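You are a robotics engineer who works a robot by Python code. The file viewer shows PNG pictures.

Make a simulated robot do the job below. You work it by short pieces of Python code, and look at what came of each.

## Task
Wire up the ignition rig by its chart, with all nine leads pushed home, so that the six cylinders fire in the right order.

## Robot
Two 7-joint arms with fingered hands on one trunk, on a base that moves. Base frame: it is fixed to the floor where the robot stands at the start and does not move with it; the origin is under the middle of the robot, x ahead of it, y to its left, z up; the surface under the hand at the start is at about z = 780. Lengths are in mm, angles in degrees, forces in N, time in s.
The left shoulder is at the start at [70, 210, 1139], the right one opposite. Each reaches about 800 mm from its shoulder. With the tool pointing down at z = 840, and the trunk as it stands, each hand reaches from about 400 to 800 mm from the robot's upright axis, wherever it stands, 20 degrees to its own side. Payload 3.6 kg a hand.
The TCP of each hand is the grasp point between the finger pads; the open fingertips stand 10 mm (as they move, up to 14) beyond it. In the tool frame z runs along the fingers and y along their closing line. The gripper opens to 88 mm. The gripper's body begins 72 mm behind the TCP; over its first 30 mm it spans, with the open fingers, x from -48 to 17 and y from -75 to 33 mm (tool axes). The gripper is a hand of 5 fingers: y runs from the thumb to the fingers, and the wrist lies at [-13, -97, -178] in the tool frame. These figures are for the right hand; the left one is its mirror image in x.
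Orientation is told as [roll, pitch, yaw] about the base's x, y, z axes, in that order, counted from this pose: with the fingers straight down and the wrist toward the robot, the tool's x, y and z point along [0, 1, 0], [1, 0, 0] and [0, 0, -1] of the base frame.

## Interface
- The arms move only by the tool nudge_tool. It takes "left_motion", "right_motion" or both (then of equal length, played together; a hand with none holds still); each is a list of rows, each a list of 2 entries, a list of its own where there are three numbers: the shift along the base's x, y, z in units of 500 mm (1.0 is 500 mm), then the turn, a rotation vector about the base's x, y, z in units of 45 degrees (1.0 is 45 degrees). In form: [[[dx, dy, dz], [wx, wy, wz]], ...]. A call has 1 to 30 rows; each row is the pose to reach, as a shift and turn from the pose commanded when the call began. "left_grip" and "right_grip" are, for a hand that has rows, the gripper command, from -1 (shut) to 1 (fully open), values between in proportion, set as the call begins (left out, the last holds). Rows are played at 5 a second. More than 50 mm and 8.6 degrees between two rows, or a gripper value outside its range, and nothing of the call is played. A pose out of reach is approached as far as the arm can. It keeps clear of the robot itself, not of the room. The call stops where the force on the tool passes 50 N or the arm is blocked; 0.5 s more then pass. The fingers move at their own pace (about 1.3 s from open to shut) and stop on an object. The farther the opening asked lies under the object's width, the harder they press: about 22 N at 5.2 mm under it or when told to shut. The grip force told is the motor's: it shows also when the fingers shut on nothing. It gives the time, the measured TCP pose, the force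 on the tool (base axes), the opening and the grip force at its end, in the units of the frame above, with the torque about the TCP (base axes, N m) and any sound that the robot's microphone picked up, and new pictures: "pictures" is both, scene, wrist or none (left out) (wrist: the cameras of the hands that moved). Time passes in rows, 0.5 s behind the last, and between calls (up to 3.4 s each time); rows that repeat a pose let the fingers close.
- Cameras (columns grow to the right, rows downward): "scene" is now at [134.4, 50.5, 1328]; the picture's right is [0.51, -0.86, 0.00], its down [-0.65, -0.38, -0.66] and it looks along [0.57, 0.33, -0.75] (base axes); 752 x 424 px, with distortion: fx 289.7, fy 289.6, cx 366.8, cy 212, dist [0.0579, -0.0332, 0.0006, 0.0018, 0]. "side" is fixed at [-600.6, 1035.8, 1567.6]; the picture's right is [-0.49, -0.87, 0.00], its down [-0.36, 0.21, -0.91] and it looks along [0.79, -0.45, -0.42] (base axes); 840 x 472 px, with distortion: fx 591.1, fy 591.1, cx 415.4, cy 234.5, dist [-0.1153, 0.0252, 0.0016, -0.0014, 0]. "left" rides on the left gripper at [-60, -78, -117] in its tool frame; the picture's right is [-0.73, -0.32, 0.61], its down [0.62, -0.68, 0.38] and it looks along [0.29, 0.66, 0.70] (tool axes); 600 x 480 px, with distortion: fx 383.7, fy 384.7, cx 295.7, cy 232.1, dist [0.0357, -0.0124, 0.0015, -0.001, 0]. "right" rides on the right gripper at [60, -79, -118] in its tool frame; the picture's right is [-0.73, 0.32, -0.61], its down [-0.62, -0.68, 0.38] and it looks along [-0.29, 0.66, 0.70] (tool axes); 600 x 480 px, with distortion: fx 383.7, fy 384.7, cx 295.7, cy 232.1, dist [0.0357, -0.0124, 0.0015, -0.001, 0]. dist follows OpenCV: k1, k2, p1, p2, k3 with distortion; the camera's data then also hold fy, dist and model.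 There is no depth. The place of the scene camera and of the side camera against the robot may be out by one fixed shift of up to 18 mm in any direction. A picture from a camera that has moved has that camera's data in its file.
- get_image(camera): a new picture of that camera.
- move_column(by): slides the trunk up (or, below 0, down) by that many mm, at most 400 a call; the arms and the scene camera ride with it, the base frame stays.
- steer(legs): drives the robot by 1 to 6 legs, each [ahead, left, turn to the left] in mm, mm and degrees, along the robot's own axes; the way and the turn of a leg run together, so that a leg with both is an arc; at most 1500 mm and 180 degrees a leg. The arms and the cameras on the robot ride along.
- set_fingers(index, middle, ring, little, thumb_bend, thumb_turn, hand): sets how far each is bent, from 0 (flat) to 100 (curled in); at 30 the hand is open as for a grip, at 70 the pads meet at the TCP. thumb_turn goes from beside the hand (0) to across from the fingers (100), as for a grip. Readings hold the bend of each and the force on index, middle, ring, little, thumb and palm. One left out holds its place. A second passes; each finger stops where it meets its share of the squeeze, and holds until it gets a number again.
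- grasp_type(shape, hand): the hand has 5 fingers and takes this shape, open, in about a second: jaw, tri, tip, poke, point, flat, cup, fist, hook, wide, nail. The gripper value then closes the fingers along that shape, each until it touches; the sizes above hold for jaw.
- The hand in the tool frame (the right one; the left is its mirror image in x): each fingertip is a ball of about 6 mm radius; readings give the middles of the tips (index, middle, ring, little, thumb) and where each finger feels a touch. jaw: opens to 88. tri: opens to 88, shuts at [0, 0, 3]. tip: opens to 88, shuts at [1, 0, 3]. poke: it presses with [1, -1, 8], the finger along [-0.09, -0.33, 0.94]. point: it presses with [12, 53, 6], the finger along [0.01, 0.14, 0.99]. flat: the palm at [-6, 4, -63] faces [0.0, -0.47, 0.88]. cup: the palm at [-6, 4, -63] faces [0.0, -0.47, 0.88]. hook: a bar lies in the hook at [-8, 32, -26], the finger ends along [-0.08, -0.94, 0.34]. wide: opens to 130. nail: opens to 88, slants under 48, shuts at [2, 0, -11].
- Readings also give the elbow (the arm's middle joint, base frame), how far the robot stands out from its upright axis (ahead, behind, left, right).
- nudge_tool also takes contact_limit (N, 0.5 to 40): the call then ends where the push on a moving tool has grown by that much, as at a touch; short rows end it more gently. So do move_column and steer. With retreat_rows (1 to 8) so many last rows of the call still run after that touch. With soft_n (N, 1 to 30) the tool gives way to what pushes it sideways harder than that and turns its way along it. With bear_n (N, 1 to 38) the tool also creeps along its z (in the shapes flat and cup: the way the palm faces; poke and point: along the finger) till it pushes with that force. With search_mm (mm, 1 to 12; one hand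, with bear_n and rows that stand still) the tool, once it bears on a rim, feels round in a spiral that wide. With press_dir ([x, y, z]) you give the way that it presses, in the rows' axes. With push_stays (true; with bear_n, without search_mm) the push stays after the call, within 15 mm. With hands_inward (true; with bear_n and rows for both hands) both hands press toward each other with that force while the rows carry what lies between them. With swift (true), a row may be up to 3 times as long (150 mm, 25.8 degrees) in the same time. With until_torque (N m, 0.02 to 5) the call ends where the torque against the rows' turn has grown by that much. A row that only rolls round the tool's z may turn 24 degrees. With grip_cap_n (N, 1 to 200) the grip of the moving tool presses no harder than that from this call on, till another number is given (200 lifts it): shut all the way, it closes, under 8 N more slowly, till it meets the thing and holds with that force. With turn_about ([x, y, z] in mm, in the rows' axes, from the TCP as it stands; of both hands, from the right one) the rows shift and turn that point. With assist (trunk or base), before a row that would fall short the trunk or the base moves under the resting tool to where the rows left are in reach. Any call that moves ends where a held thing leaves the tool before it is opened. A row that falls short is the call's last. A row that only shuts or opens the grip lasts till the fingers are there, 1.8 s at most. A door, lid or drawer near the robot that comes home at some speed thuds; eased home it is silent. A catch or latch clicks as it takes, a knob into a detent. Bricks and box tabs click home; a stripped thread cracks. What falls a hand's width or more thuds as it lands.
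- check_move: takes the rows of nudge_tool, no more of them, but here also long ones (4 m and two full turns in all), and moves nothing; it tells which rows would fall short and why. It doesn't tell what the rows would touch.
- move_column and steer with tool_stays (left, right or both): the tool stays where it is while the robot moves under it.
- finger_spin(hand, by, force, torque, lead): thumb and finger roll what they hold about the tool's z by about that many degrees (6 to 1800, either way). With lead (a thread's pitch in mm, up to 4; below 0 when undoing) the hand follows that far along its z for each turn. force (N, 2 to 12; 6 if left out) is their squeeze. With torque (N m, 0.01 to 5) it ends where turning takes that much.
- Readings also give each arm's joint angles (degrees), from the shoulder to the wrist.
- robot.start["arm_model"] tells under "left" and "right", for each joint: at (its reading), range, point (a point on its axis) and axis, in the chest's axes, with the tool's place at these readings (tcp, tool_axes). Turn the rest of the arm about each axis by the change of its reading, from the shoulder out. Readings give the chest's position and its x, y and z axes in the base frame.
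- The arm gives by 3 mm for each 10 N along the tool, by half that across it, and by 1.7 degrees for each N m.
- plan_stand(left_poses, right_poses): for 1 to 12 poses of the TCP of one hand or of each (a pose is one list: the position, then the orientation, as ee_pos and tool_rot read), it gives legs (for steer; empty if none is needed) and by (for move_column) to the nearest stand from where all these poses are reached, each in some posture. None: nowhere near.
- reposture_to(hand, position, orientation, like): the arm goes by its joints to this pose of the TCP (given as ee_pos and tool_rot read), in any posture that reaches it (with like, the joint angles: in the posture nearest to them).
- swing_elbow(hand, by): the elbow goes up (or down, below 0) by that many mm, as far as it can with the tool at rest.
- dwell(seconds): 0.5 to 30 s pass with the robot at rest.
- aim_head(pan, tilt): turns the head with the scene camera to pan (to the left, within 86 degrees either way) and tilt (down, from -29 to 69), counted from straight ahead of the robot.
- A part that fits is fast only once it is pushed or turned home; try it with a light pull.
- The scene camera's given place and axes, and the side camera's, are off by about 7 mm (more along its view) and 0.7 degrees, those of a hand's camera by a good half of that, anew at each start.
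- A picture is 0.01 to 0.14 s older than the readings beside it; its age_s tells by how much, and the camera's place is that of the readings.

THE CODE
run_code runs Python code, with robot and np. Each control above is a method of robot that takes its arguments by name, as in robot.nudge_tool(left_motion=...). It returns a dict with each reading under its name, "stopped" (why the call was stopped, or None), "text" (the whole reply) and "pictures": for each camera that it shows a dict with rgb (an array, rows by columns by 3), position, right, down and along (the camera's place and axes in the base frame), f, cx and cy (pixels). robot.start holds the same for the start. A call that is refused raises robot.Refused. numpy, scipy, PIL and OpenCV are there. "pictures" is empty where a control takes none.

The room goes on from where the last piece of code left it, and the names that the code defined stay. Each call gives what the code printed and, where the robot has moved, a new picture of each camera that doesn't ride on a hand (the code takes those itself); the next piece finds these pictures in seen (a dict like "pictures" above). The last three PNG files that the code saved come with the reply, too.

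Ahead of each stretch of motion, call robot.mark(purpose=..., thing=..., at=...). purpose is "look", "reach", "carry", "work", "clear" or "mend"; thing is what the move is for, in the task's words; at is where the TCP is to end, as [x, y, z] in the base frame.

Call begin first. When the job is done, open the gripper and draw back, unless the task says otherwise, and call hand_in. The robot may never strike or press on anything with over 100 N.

Request:
begin()

```text
The code runs in /workdir/runs/start0.
time_s: 0.0
left_ee_pos: [368.0, 433.0, 1176.1]
left_tool_rot: [-0.1, 0.2, 0.0]
left_wrist_force: [-0.4, 0.2, 0.5]
left_wrist_torque: [0.0, -0.01, -0.01]
left_gripper_width: 87.4
left_gripper_force: 0.1
left_shape: jaw
left_bend: [30.0, 30.0, 30.0, 30.0, 30.0, 97.0]
left_finger forces: [0.0, 0.0, 0.1, 0.1, 0.0, 0.0]
left_fingertips: [[-5.2, 49.2, 2.0], [9.0, 49.0, 2.3], [23.1, 49.6, 0.1], [36.0, 48.3, -16.1], [0.0, -50.2, 1.5]]
left_joint angles: [45.7, 114.5, -16.9, 113.7, 109.9, -74.2, 15.4]
left_elbow: [4.1, 491.0, 1246.4]
right_ee_pos: [409.8, 33.9, 1231.6]
right_tool_rot: [-0.1, 0.2, 0.1]
right_wrist_force: [-0.3, -1.2, 0.3]
right_wrist_torque: [-0.01, -0.02, 0.01]
right_gripper_width: 87.4
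right_gripper_force: 0.1
right_shape: jaw
right_bend: [30.0, 30.0, 30.0, 30.0, 30.0, 97.0]
right_finger forces: [0.1, 0.0, 0.0, 0.1, 0.0, 0.1]
right_fingertips: [[5.3, 48.0, 1.5], [-8.6, 50.4, 3.0], [-23.3, 50.1, -0.1], [-35.8, 48.6, -16.2], [-0.2, -50.3, 0.6]]
right_joint angles: [148.8, 15.2, -102.0, 100.3, 109.9, -80.8, 81.3]
right_elbow: [230.9, -264.5, 1397.9]
trunk travel left (down, up): [-675.0, 265.0]
robot x, y, heading: [0.3, 0.7, -0.4]
stands out: [474.0, 267.0, 565.0, 319.0]
chest position: [1.7, 2.6, 1138.8]
chest axes: [[1.0, 0.0, -0.0015], [0.0, 1.0, -0.0016], [0.0015, 0.0016, 1.0]]
head pan, tilt: [30.4, 48.6]
at 0 s; pictures: scene, side
```

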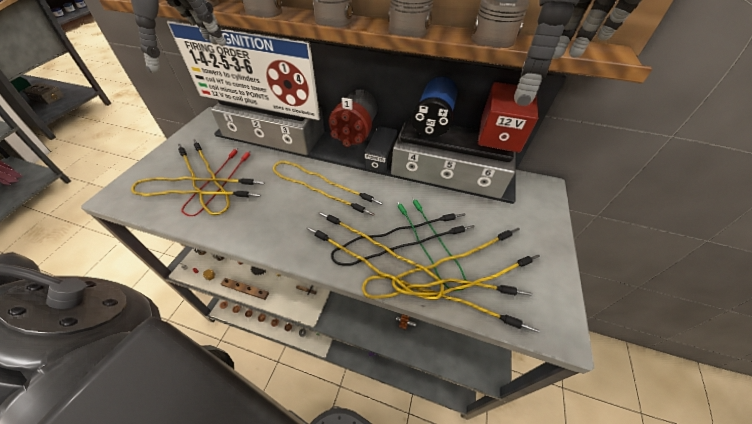

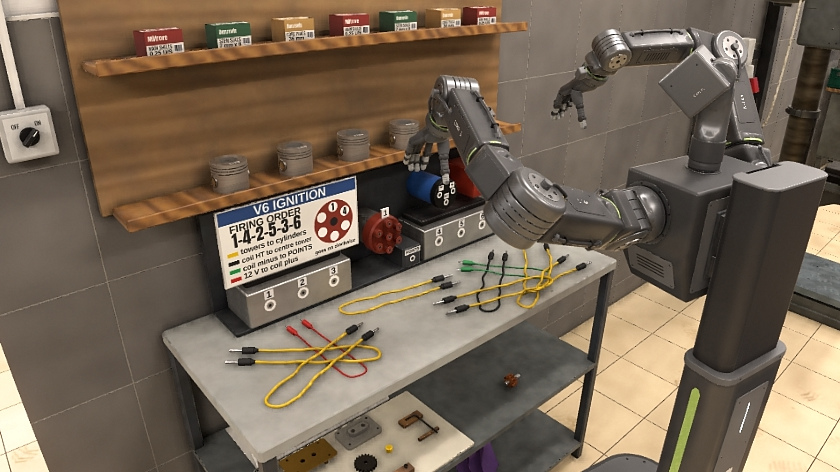

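```python
import numpy as np, cv2, os, json
from PIL import Image
print(os.getcwd())
s=robot.start
print(s.keys())
for k,v in s.items():
    if k not in('pictures','text'): print(k,v)
for k,p in s['pictures'].items():
    print(k,{a:b for a,b in p.items() if a!='rgb'})
def save(p,name,crop=None,sc=2):
    im=p['rgb'] if isinstance(p,dict) else p
    if crop: im=im[crop[1]:crop[3],crop[0]:crop[2]]
    im=cv2.resize(np.ascontiguousarray(im),None,fx=sc,fy=sc,interpolation=cv2.INTER_CUBIC)
    Image.fromarray(im).save(name)
r=robot.get_image(camera='left'); print(r.keys()); L0=r['pictures']['left']
r=robot.get_image(camera='right'); R0=r['pictures']['right']
save(L0,'L0.png');save(R0,'R0.png')
save(s['pictures']['scene'],'s0.png',(100,0,600,360),3)
```

```text
/workdir/runs/start0
dict_keys(['stopped', 'text', 'time_s', 'left_ee_pos', 'left_tool_rot', 'left_wrist_force', 'left_wrist_torque', 'left_gripper_width', 'left_gripper_force', 'left_shape', 'left_bend', 'left_finger forces', 'left_fingertips', 'left_joint angles', 'left_elbow', 'right_ee_pos', 'right_tool_rot', 'right_wrist_force', 'right_wrist_torque', 'right_gripper_width', 'right_gripper_force', 'right_shape', 'right_bend', 'right_finger forces', 'right_fingertips', 'right_joint angles', 'right_elbow', 'trunk travel left (down, up)', 'robot x, y, heading', 'stands out', 'chest position', 'chest axes', 'head pan, tilt', 'pictures', 'arm_model'])
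stopped None
time_s 0.0
left_ee_pos [368.0, 433.0, 1176.1]
left_tool_rot [-0.1, 0.2, 0.0]
left_wrist_force [-0.4, 0.2, 0.5]
left_wrist_torque [0.0, -0.01, -0.01]
left_gripper_width 87.4
left_gripper_force 0.1
left_shape jaw
left_bend [30.0, 30.0, 30.0, 30.0, 30.0, 97.0]
left_finger forces [0.0, 0.0, 0.1, 0.1, 0.0, 0.0]
left_fingertips [[-5.2, 49.2, 2.0], [9.0, 49.0, 2.3], [23.1, 49.6, 0.1], [36.0, 48.3, -16.1], [0.0, -50.2, 1.5]]
left_joint angles [45.7, 114.5, -16.9, 113.7, 109.9, -74.2, 15.4]
left_elbow [4.1, 491.0, 1246.4]
right_ee_pos [409.8, 33.9, 1231.6]
right_tool_rot [-0.1, 0.2, 0.1]
right_wrist_force [-0.3, -1.2, 0.3]
right_wrist_torque [-0.01, -0.02, 0.01]
right_gripper_width 87.4
right_gripper_force 0.1
right_shape jaw
right_bend [30.0, 30.0, 30.0, 30.0, 30.0, 97.0]
right_finger forces [0.1, 0.0, 0.0, 0.1, 0.0, 0.1]
right_fingertips [[5.3, 48.0, 1.5], [-8.6, 50.4, 3.0], [-23.3, 50.1, -0.1], [-35.8, 48.6, -16.2], [-0.2, -50.3, 0.6]]
right_joint angles [148.8, 15.2, -102.0, 100.3, 109.9, -80.8, 81.3]
right_elbow [230.9, -264.5, 1397.9]
trunk travel left (down, up) [-675.0, 265.0]
robot x, y, heading [0.3, 0.7, -0.4]
stands out [474.0, 267.0, 565.0, 319.0]
chest position [1.7, 2.6, 1138.8]
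chest axes [[1.0, 0.0, -0.0015], [0.0, 1.0, -0.0016], [0.0015, 0.0016, 1.0]]
head pan, tilt [30.4, 48.6]
arm_model {'left': {'at': [45.66, 114.49, -16.9, 113.68, 109.92, -74.18, 15.37], 'range': [[-66.0, 170.0], [-23.0, 147.0], [-147.0, 147.0], [2.0, 144.0], [-164.0, 164.0], [-81.0, 81.0], [-172.0, 172.0]], 'point': [[68.3, 140.6, 0.5], [68.3, 208.5, 0.6], [41.0, 292.2, 27.3], [2.2, 491.0, 104.3], [88.6, 492.9, 149.8], [267.7, 442.2, 217.5], [300.8, 442.3, 173.7]], 'axis': [[0.0, -1.0, -0.0016], [0.6979, -0.0011, 0.7162], [0.2969, -0.9096, -0.2907], [0.4208, 0.3979, -0.8153], [-0.9043, 0.2556, -0.3419], [-0.2114, -0.9639, -0.1617], [-0.6035, -0.0014, 0.7974]], 'slides': [False, False, False, False, False, False, False], 'tcp': [364.9, 430.0, 39.9], 'tool_axes': [[0.0001, 1.0, 0.0018], [1.0, -0.0001, 0.0021], [0.0021, 0.0018, -1.0]]}, 'right': {'at': [148.83, 15.16, -101.95, 100.26, 109.88, -80.79, 81.27], 'range': [[-66.0, 170.0], [-23.0, 147.0], [-147.0, 147.0], [2.0, 144.0], [-164.0, 164.0], [-81.0, 81.0], [-172.0, 172.0]], 'point': [[68.3, -144.1, 0.0], [68.3, -212.1, -0.1], [114.2, -236.3, 76.0], [230.2, -265.2, 256.7], [266.2, -176.9, 277.7], [308.9, 16.3, 270.7], [342.1, 16.4, 226.8]], 'axis': [[0.0, -1.0, -0.0016], [0.8564, 0.0008, -0.5163], [0.4983, -0.2629, 0.8262], [-0.8099, 0.199, 0.5518], [0.2158, 0.9758, -0.0352], [0.7884, -0.1528, 0.5959], [0.6032, 0.0018, -0.7976]], 'slides': [False, False, False, False, False, False, False], 'tcp': [406.1, 29.3, 93.0], 'tool_axes': [[-0.0002, 1.0, 0.0021], [1.0, 0.0002, 0.0017], [0.0017, 0.0021, -1.0]]}}
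scene {'position': array([ 134.4,   50.5, 1328. ]), 'right': array([ 5.061e-01, -8.625e-01,  6.000e-04]), 'down': array([-0.6478, -0.3805, -0.66  ]), 'along': array([ 0.5695,  0.3336, -0.7512]), 'f': 289.7, 'cx': 366.8, 'cy': 212.0, 'fy': 289.6, 'dist': array([ 0.0579, -0.0332,  0.0006,  0.0018,  0.    ]), 'model': 'radial', 'age_s': 0.026}
right {'position': array([ 329.8,   93.3, 1349.3]), 'right': array([ 0.3236, -0.7254,  0.6075]), 'down': array([-0.6818, -0.6239, -0.3819]), 'along': array([ 0.6561, -0.2906, -0.6965]), 'f': 383.7, 'cx': 295.7, 'cy': 232.1, 'fy': 384.7, 'dist': array([ 0.0357, -0.0124,  0.0015, -0.001 ,  0.    ]), 'model': 'radial', 'age_s': 0.056}
left {'position': array([ 289.9,  373.2, 1294.6]), 'right': array([-0.3232, -0.7257, -0.6074]), 'down': array([-0.6804,  0.6244, -0.3839]), 'along': array([ 0.6578,  0.2891, -0.6955]), 'f': 383.7, 'cx': 295.7, 'cy': 232.1, 'fy': 384.7, 'dist': array([ 0.0357, -0.0124,  0.0015, -0.001 ,  0.    ]), 'model': 'radial', 'age_s': 0.054}
side {'position': array([-600.6, 1035.8, 1567.6]), 'right': array([-0.4944, -0.8692,  0.    ]), 'down': array([-0.3648,  0.2075, -0.9077]), 'along': array([ 0.789 , -0.4488, -0.4197]), 'f': 591.1, 'cx': 415.4, 'cy': 234.5, 'fy': 591.1, 'dist': array([-0.1153,  0.0252,  0.0016, -0.0014,  0.    ]), 'model': 'radial', 'age_s': 0.069}
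dict_keys(['stopped', 'text', 'taken', 'pictures'])
at 0 s; pictures: L0.png, R0.png, s0.png
```

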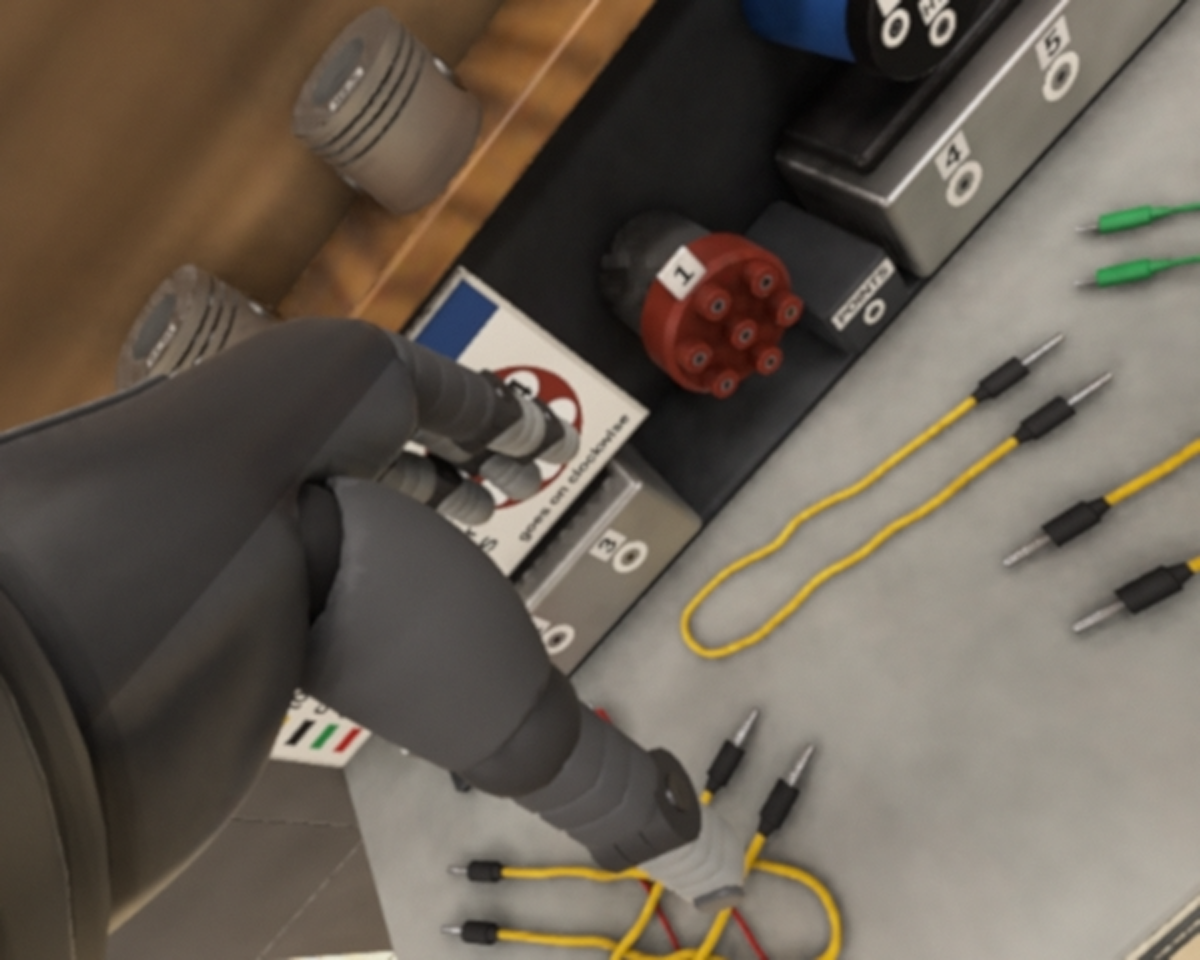

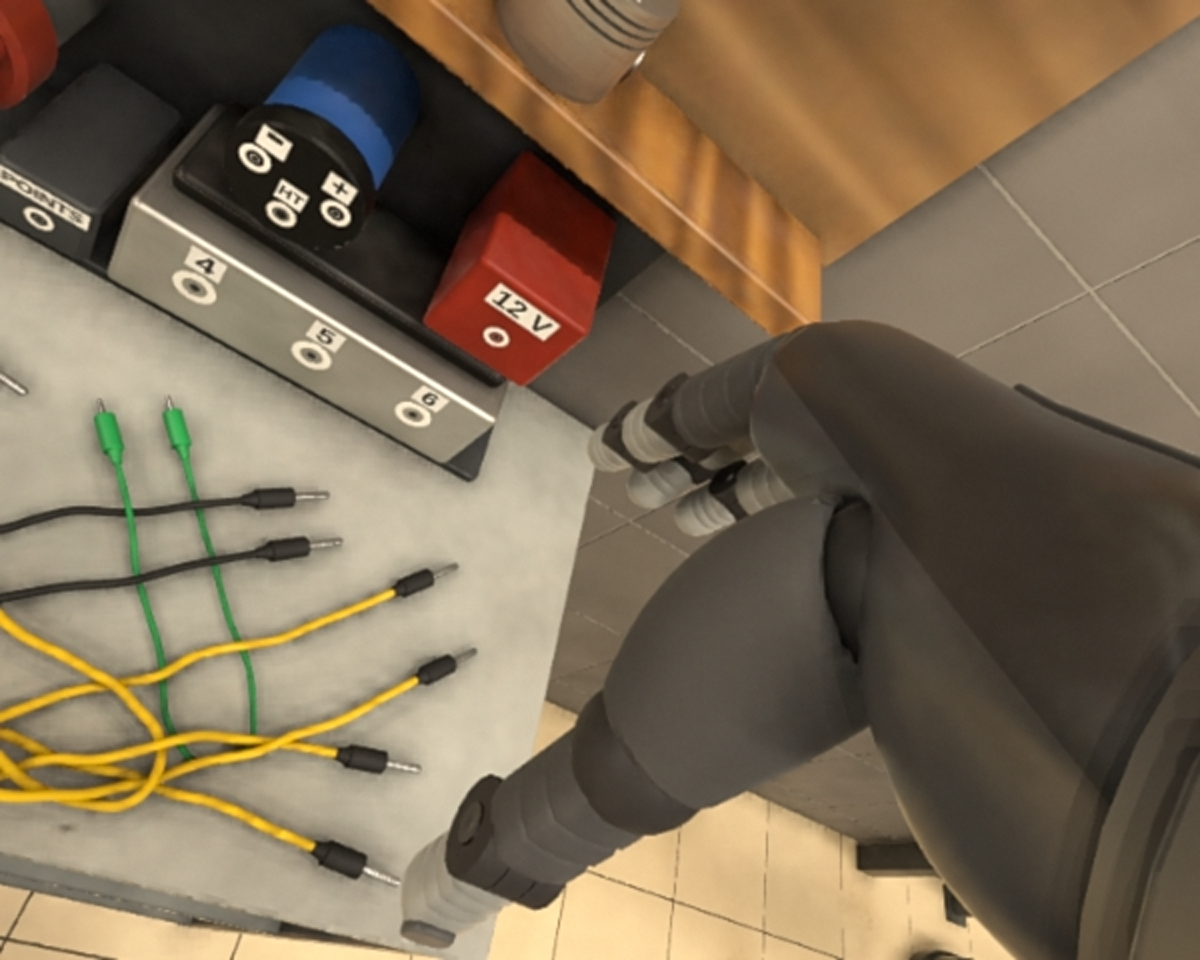

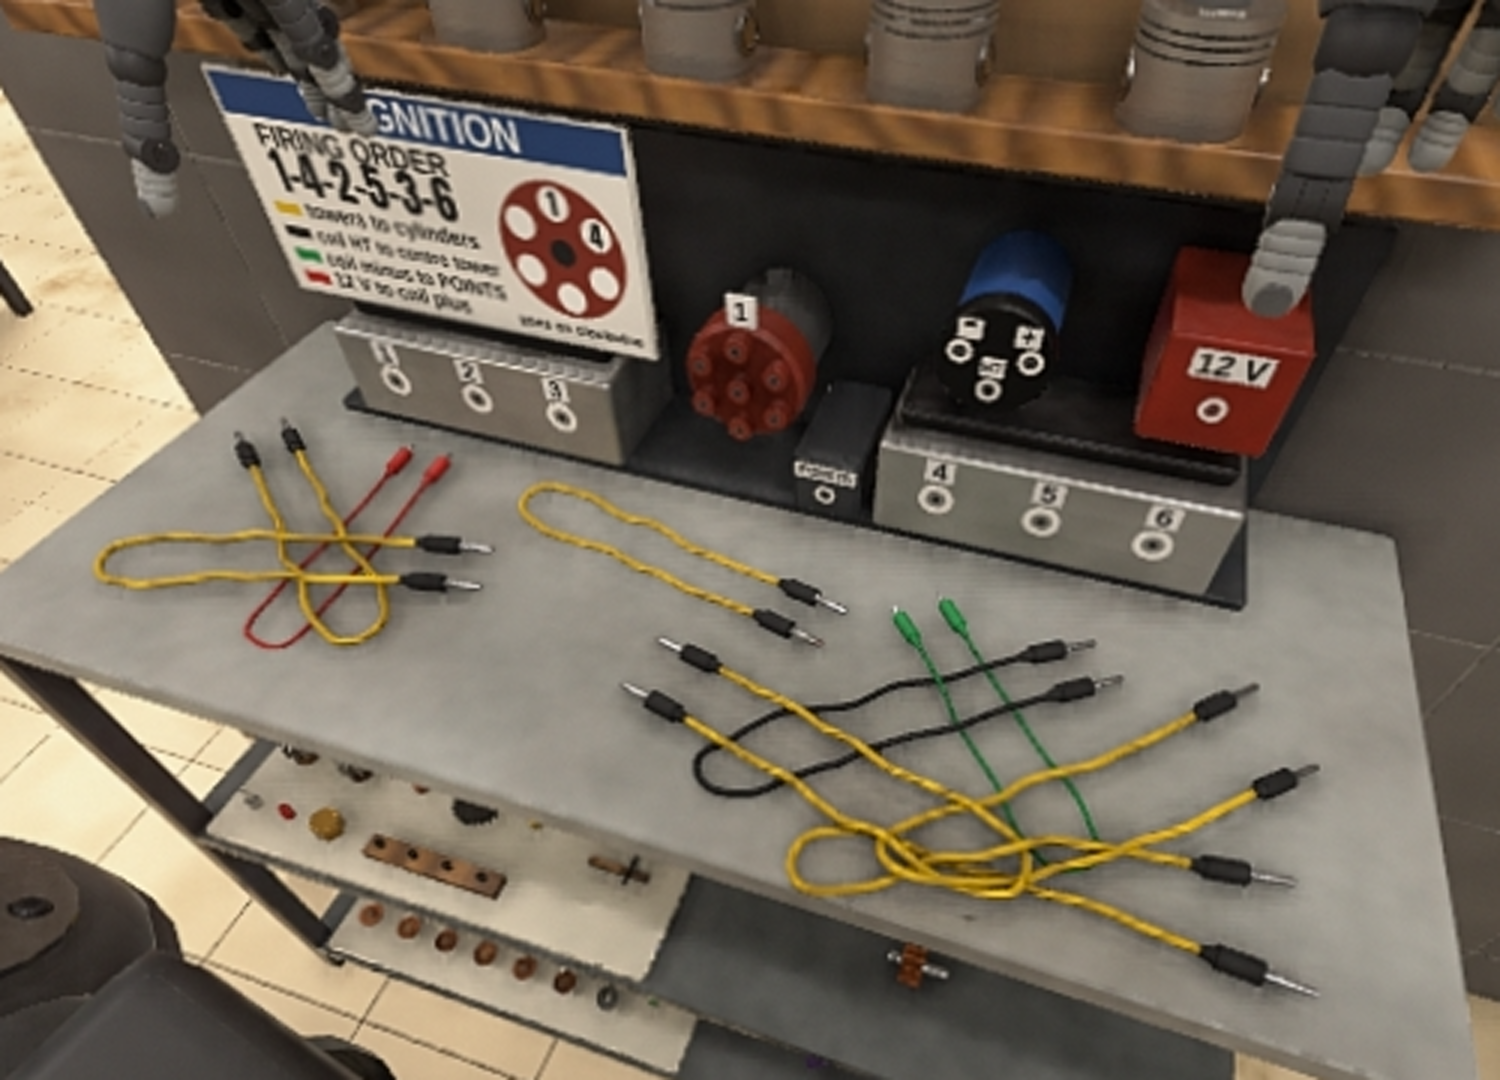

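```python
def grab(cam,n=4):
    ps=[robot.get_image(camera=cam)['pictures'][cam] for i in range(n)]
    p=dict(ps[-1]); p['rgb']=np.mean([q['rgb'].astype(float) for q in ps],0).round().astype(np.uint8); return p
SD0=grab('side',6); SC0=grab('scene',6); L0=grab('left',4); R0=grab('right',4)
save(SD0,'a.png',(190,140,550,350),4)
save(SD0,'b.png',(200,230,630,430),4)
save(SC0,'c.png',(200,60,560,220),4)
```

```text
at 0 s; pictures: a.png, b.png, c.png
```

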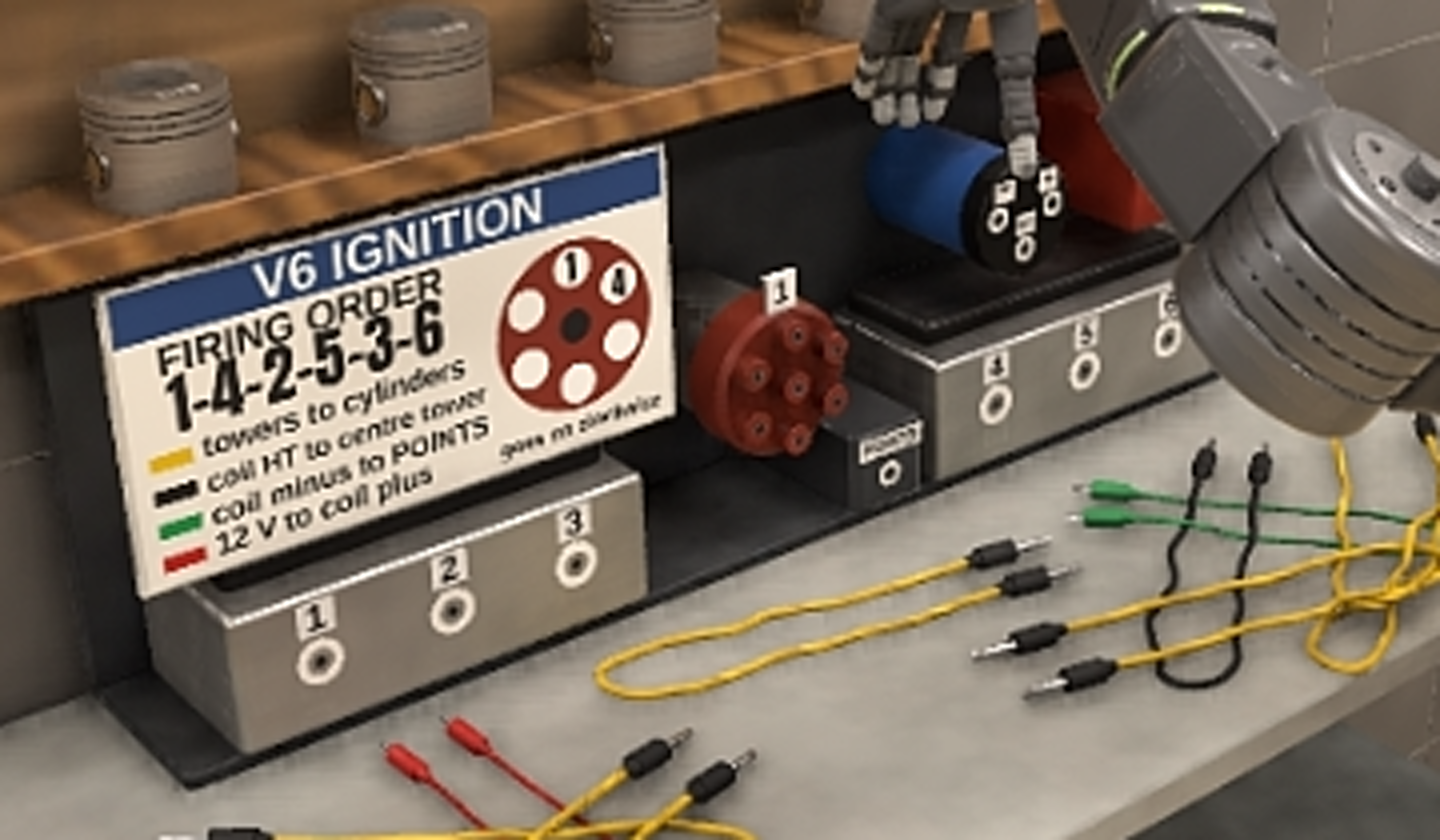

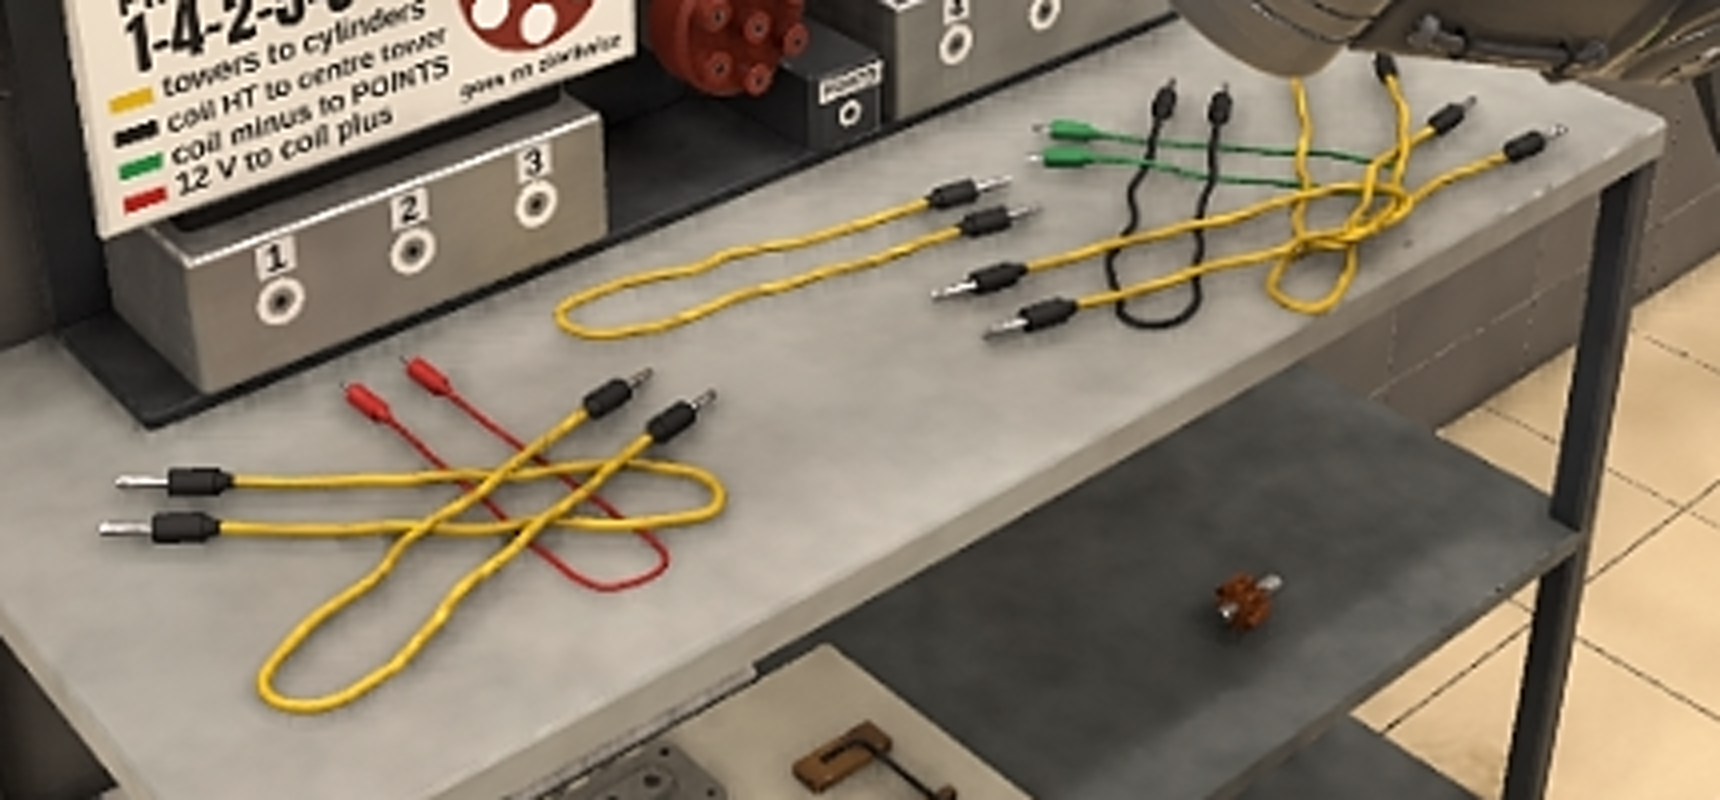

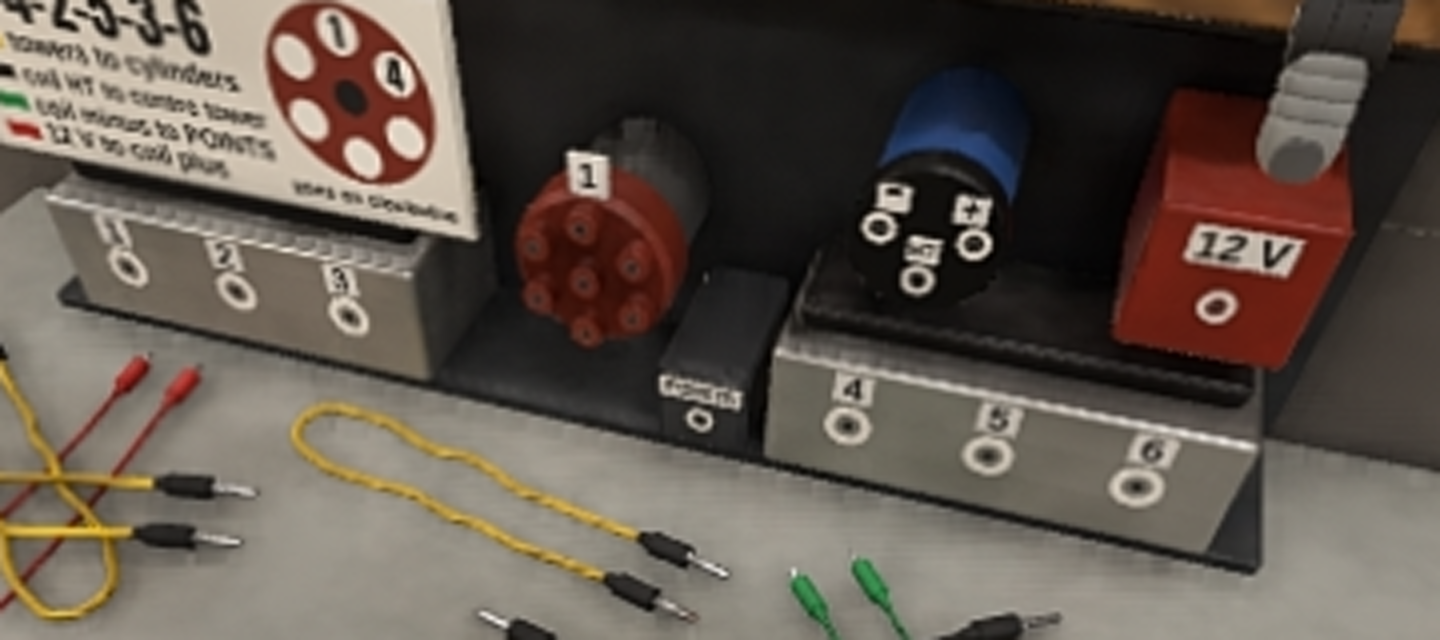

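```python
from scipy.spatial.transform import Rotation as Rot
from scipy.optimize import least_squares
def camR(p): 
    R=np.array([p['right'],p['down'],p['along']],float)
    u,_,vt=np.linalg.svd(R); return u@vt   # rows: cam axes in base
def Kd(p): return np.array([[p['f'],0,p['cx']],[0,p['fy'],p['cy']],[0,0,1.]]),np.array(p['dist'],float)
def corr(p,c):
    R=camR(p); q=dict(p); q['position']=np.array(p['position'])+R.T@c[:3]
    R2=Rot.from_rotvec(np.radians(c[3:6])).as_matrix()@R
    q['right'],q['down'],q['along']=R2; return q
def proj(p,X):
    X=np.atleast_2d(np.array(X,float)); Y=(X-p['position'])@camR(p).T
    x=Y[:,0]/Y[:,2]; y=Y[:,1]/Y[:,2]; k1,k2,p1,p2,k3=p['dist']; r2=x*x+y*y
    d=1+k1*r2+k2*r2*r2+k3*r2**3
    xd=x*d+2*p1*x*y+p2*(r2+2*x*x); yd=y*d+p1*(r2+2*y*y)+2*p2*x*y
    return np.c_[p['f']*xd+p['cx'],p['fy']*yd+p['cy']]
def ray(p,uv):
    K,d=Kd(p); n=cv2.undistortPointsIter(np.array(uv,float).reshape(-1,1,2),K,d,None,None,(3,50,1e-9)).reshape(-1,2)
    v=np.c_[n,np.ones(len(n))]@camR(p); v/=np.linalg.norm(v,axis=1)[:,None]; return v[0] if np.ndim(uv)==1 else v
def onz(p,uv,z):
    v=ray(p,uv); return p['position']+v*(z-p['position'][2])/v[2]
def onx(p,uv,x):
    v=ray(p,uv); return p['position']+v*(x-p['position'][0])/v[0]
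def tri(obs):
    A=np.zeros((3,3));b=np.zeros(3)
    for p,uv in obs:
        v=ray(p,uv);M=np.eye(3)-np.outer(v,v);A+=M;b+=M@p['position']
    return np.linalg.solve(A,b)
def un(uv,o,sc): return np.array([o[0]+(uv[0]+.5)/sc-.5,o[1]+(uv[1]+.5)/sc-.5])
O={}
O['sc']={k:un(v,(200,60),4) for k,v in dict(c1=(128,268),c2=(236,291),c3=(349,316),c4=(847,425),c5=(987,455),c6=(1136,487),pts=(699,420),minus=(879,228),plus=(973,244),HT=(917,280),V12=(1216,306),T1=(579,229),T4=(632,267),T2=(632,318),T5=(586,334),T3=(539,298),T6=(533,246),TC=(584,284)).items()}
O['sd']={k:un(v,(190,140),4) for k,v in dict(c1=(320,661),c2=(452,610),c3=(576,564),c4=(996,403),c5=(1085,370),c6=(1167,339),pts=(889,473),minus=(998,219),plus=(1051,203),HT=(1025,247),T1=(798,335),T4=(837,350),T2=(837,401),T5=(799,440),T3=(760,428),T6=(758,374),TC=(798,387)).items()}
O['L']={k:un(v,(0,0),2) for k,v in dict(c3=(630,556),c2=(557,637),c4=(964,183),c5=(1060,76),pts=(874,311),minus=(895,28),HT=(941,27),T1=(717,305),T4=(766,281),T2=(792,312),T5=(771,361),T3=(727,385),T6=(699,358),TC=(745,334)).items()}
O['R']={k:un(v,(0,0),2) for k,v in dict(pts=(39,218),c4=(194,287),c5=(312,354),c6=(413,413),minus=(254,157),plus=(335,213),HT=(281,213),V12=(496,337)).items()}
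P0=dict(sc=SC0,sd=SD0,L=L0,R=R0)
np.set_printoptions(precision=1,suppress=True,linewidth=160)
for k in O['sc']:
    obs=[(P0[c],O[c][k]) for c in O if k in O[c]]
    X=tri(obs); print(k,X,[ (proj(p,X)[0]-uv).round(1).tolist() for p,uv in obs])
save(L0,'a.png',(320,100,600,340),5)
save(R0,'b.png',(0,180,260,460),5)
save(SC0,'c.png',(290,180,560,350),6)
```

```text
c1 [572.4 755.7 857. ] [[0.0, 1.1], [-0.6, -1.2]]
c2 [595.8 661.3 852.1] [[4.2, 2.7], [1.9, -1.2], [-8.1, 6.2]]
c3 [611.3 574.8 853.5] [[3.4, 2.6], [1.7, -1.6], [-7.2, 5.5]]
c4 [680.1 227.9 853. ] [[4.6, 3.2], [1.2, -1.0], [-2.5, 2.2], [-7.9, -7.6]]
c5 [696.6 142.7 853.7] [[4.8, 3.1], [0.7, -1.2], [-1.5, 1.5], [-7.5, -6.6]]
c6 [713.5  58.5 853.3] [[4.8, 3.1], [0.4, -1.1], [-6.8, -6.2]]
pts [663.7 323.4 828.8] [[4.6, 3.1], [1.4, -1.0], [-3.6, 2.8], [-8.5, -7.5]]
minus [681.  228.1 989.3] [[5.1, 2.9], [1.3, -0.1], [-2.6, 0.8], [-9.3, -9.7]]
plus [691.8 179.3 988.8] [[5.2, 2.9], [0.8, -0.2], [-8.6, -10.1]]
HT [685.5 203.4 963. ] [[5.0, 2.9], [1.1, -0.3], [-1.7, 0.6], [-8.9, -9.0]]
V12 [ 664.    58.  1017.5] [[6.5, -1.2], [-8.7, -2.3]]
T1 [640.2 402.5 959.6] [[2.1, 1.9], [1.8, -1.4], [-6.4, 5.2]]
T4 [646.7 371.2 940.6] [[1.8, 2.1], [1.6, -1.7], [-6.1, 5.2]]
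T2 [646.3 371.7 904.4] [[1.8, 2.3], [1.7, -1.8], [-6.6, 5.0]]
T5 [641.7 402.7 884.9] [[2.1, 2.1], [1.7, -1.7], [-6.3, 5.2]]
T3 [636.3 433.5 903. ] [[2.1, 2.4], [1.7, -1.6], [-6.6, 4.5]]
T6 [635.8 433.4 940.5] [[2.3, 2.2], [1.9, -1.3], [-7.0, 4.9]]
TC [641.9 402.4 922.1] [[2.0, 1.8], [1.7, -1.4], [-6.3, 5.0]]
at 0 s; pictures: a.png, b.png, c.png
```

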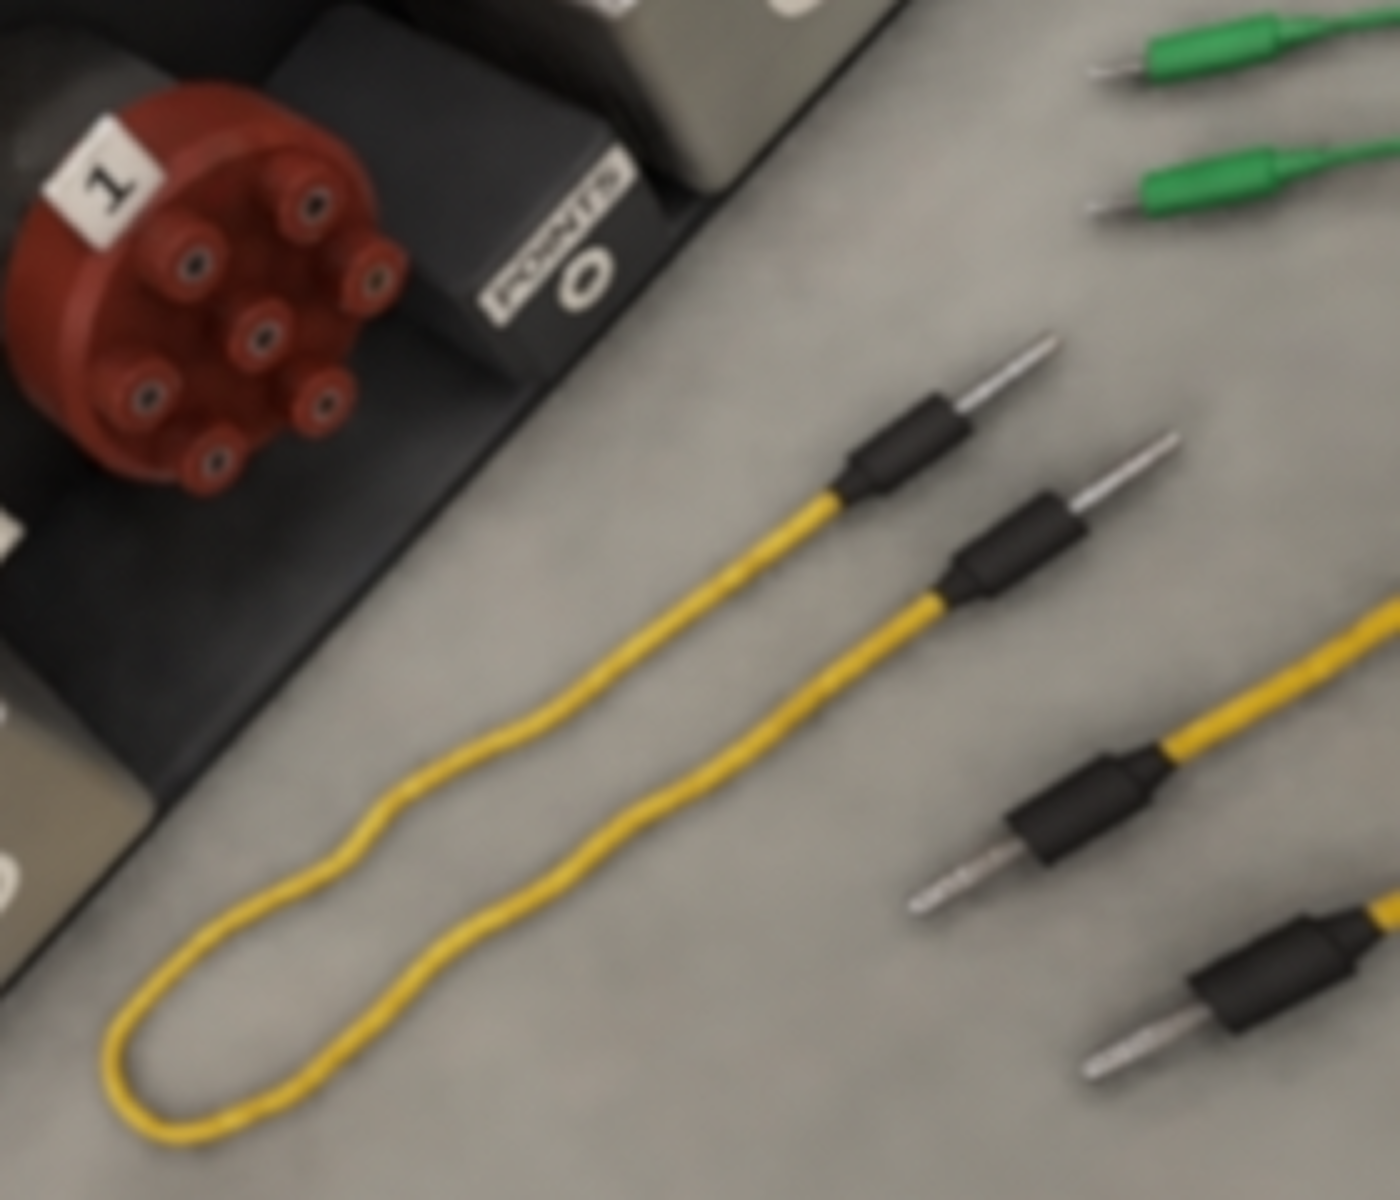

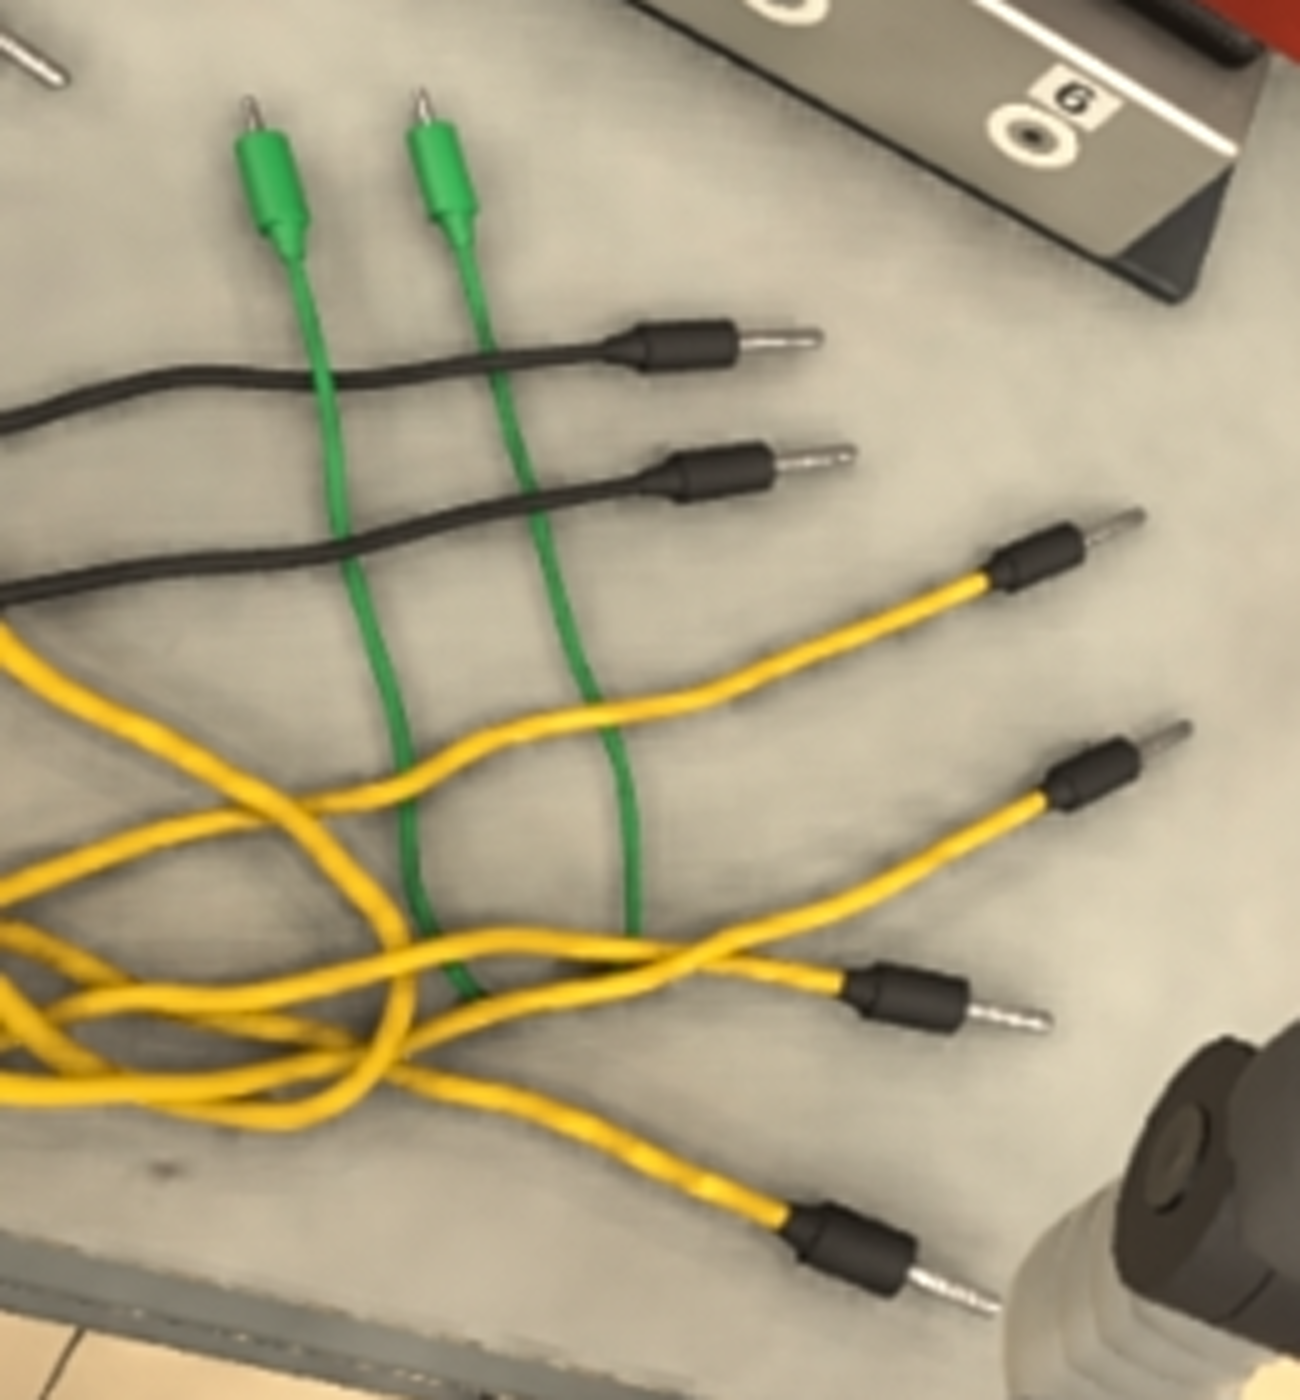

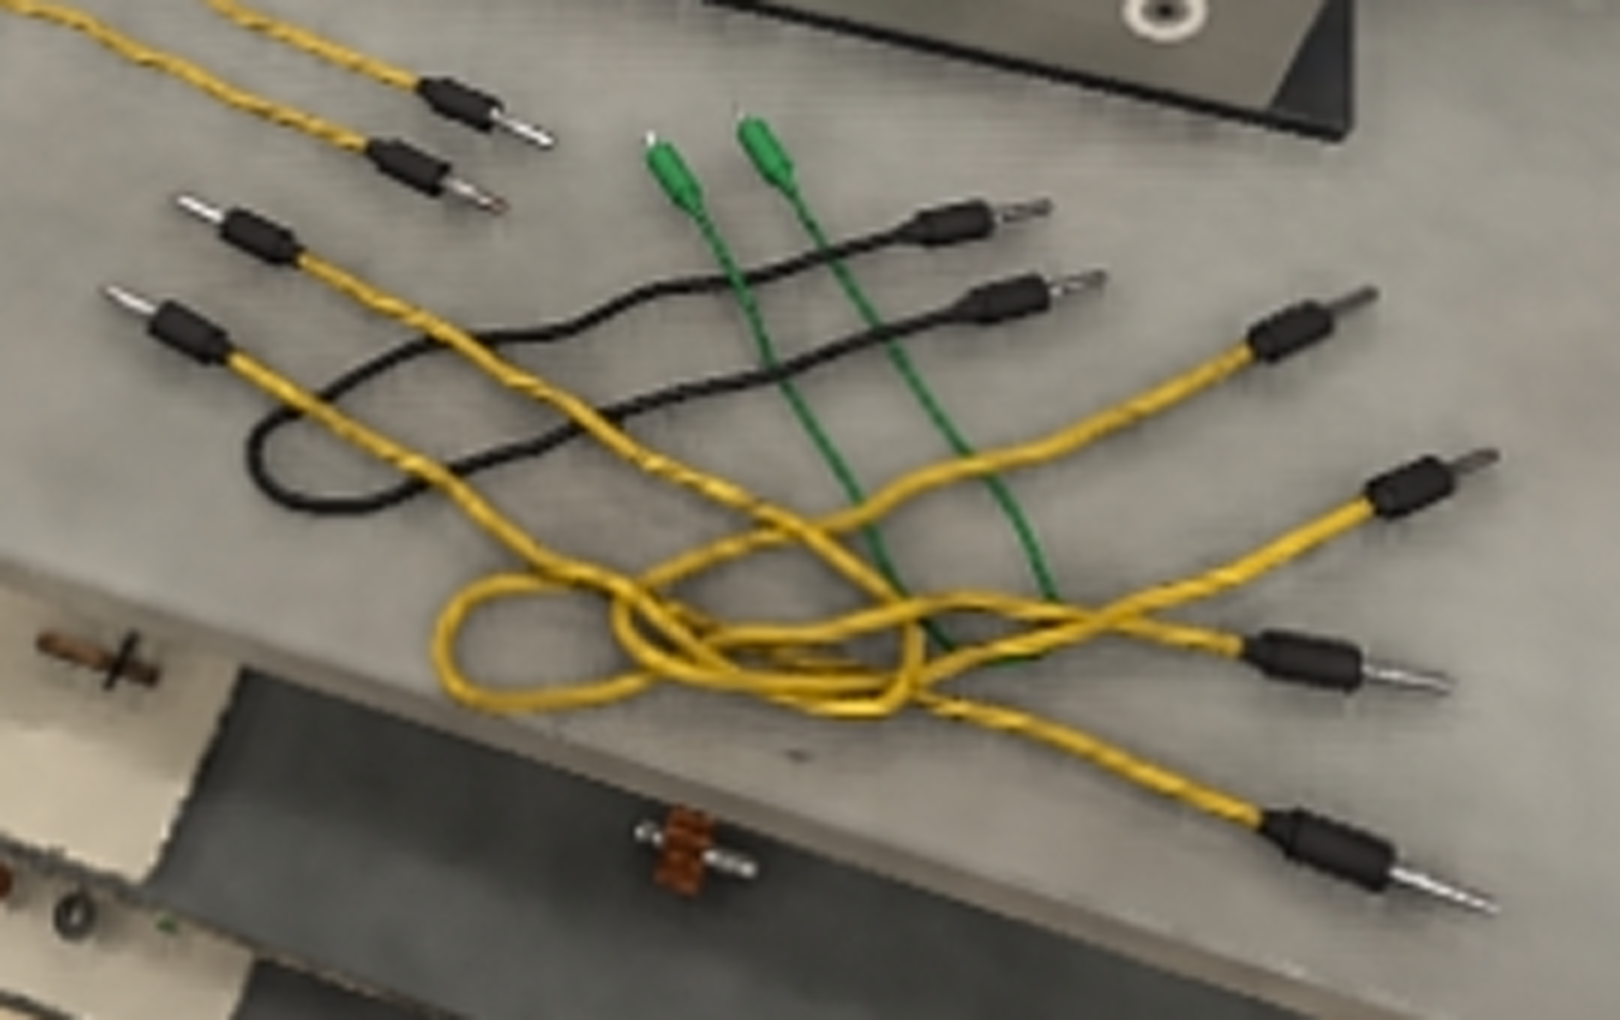

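```python
import time
save(SC0,'a.png',(115,125,295,225),8)
save(L0,'b.png',(200,330,440,480),6)
save(SD0,'c.png',(430,230,610,330),8)
```

```text
at 0 s; pictures: a.png, b.png, c.png
```

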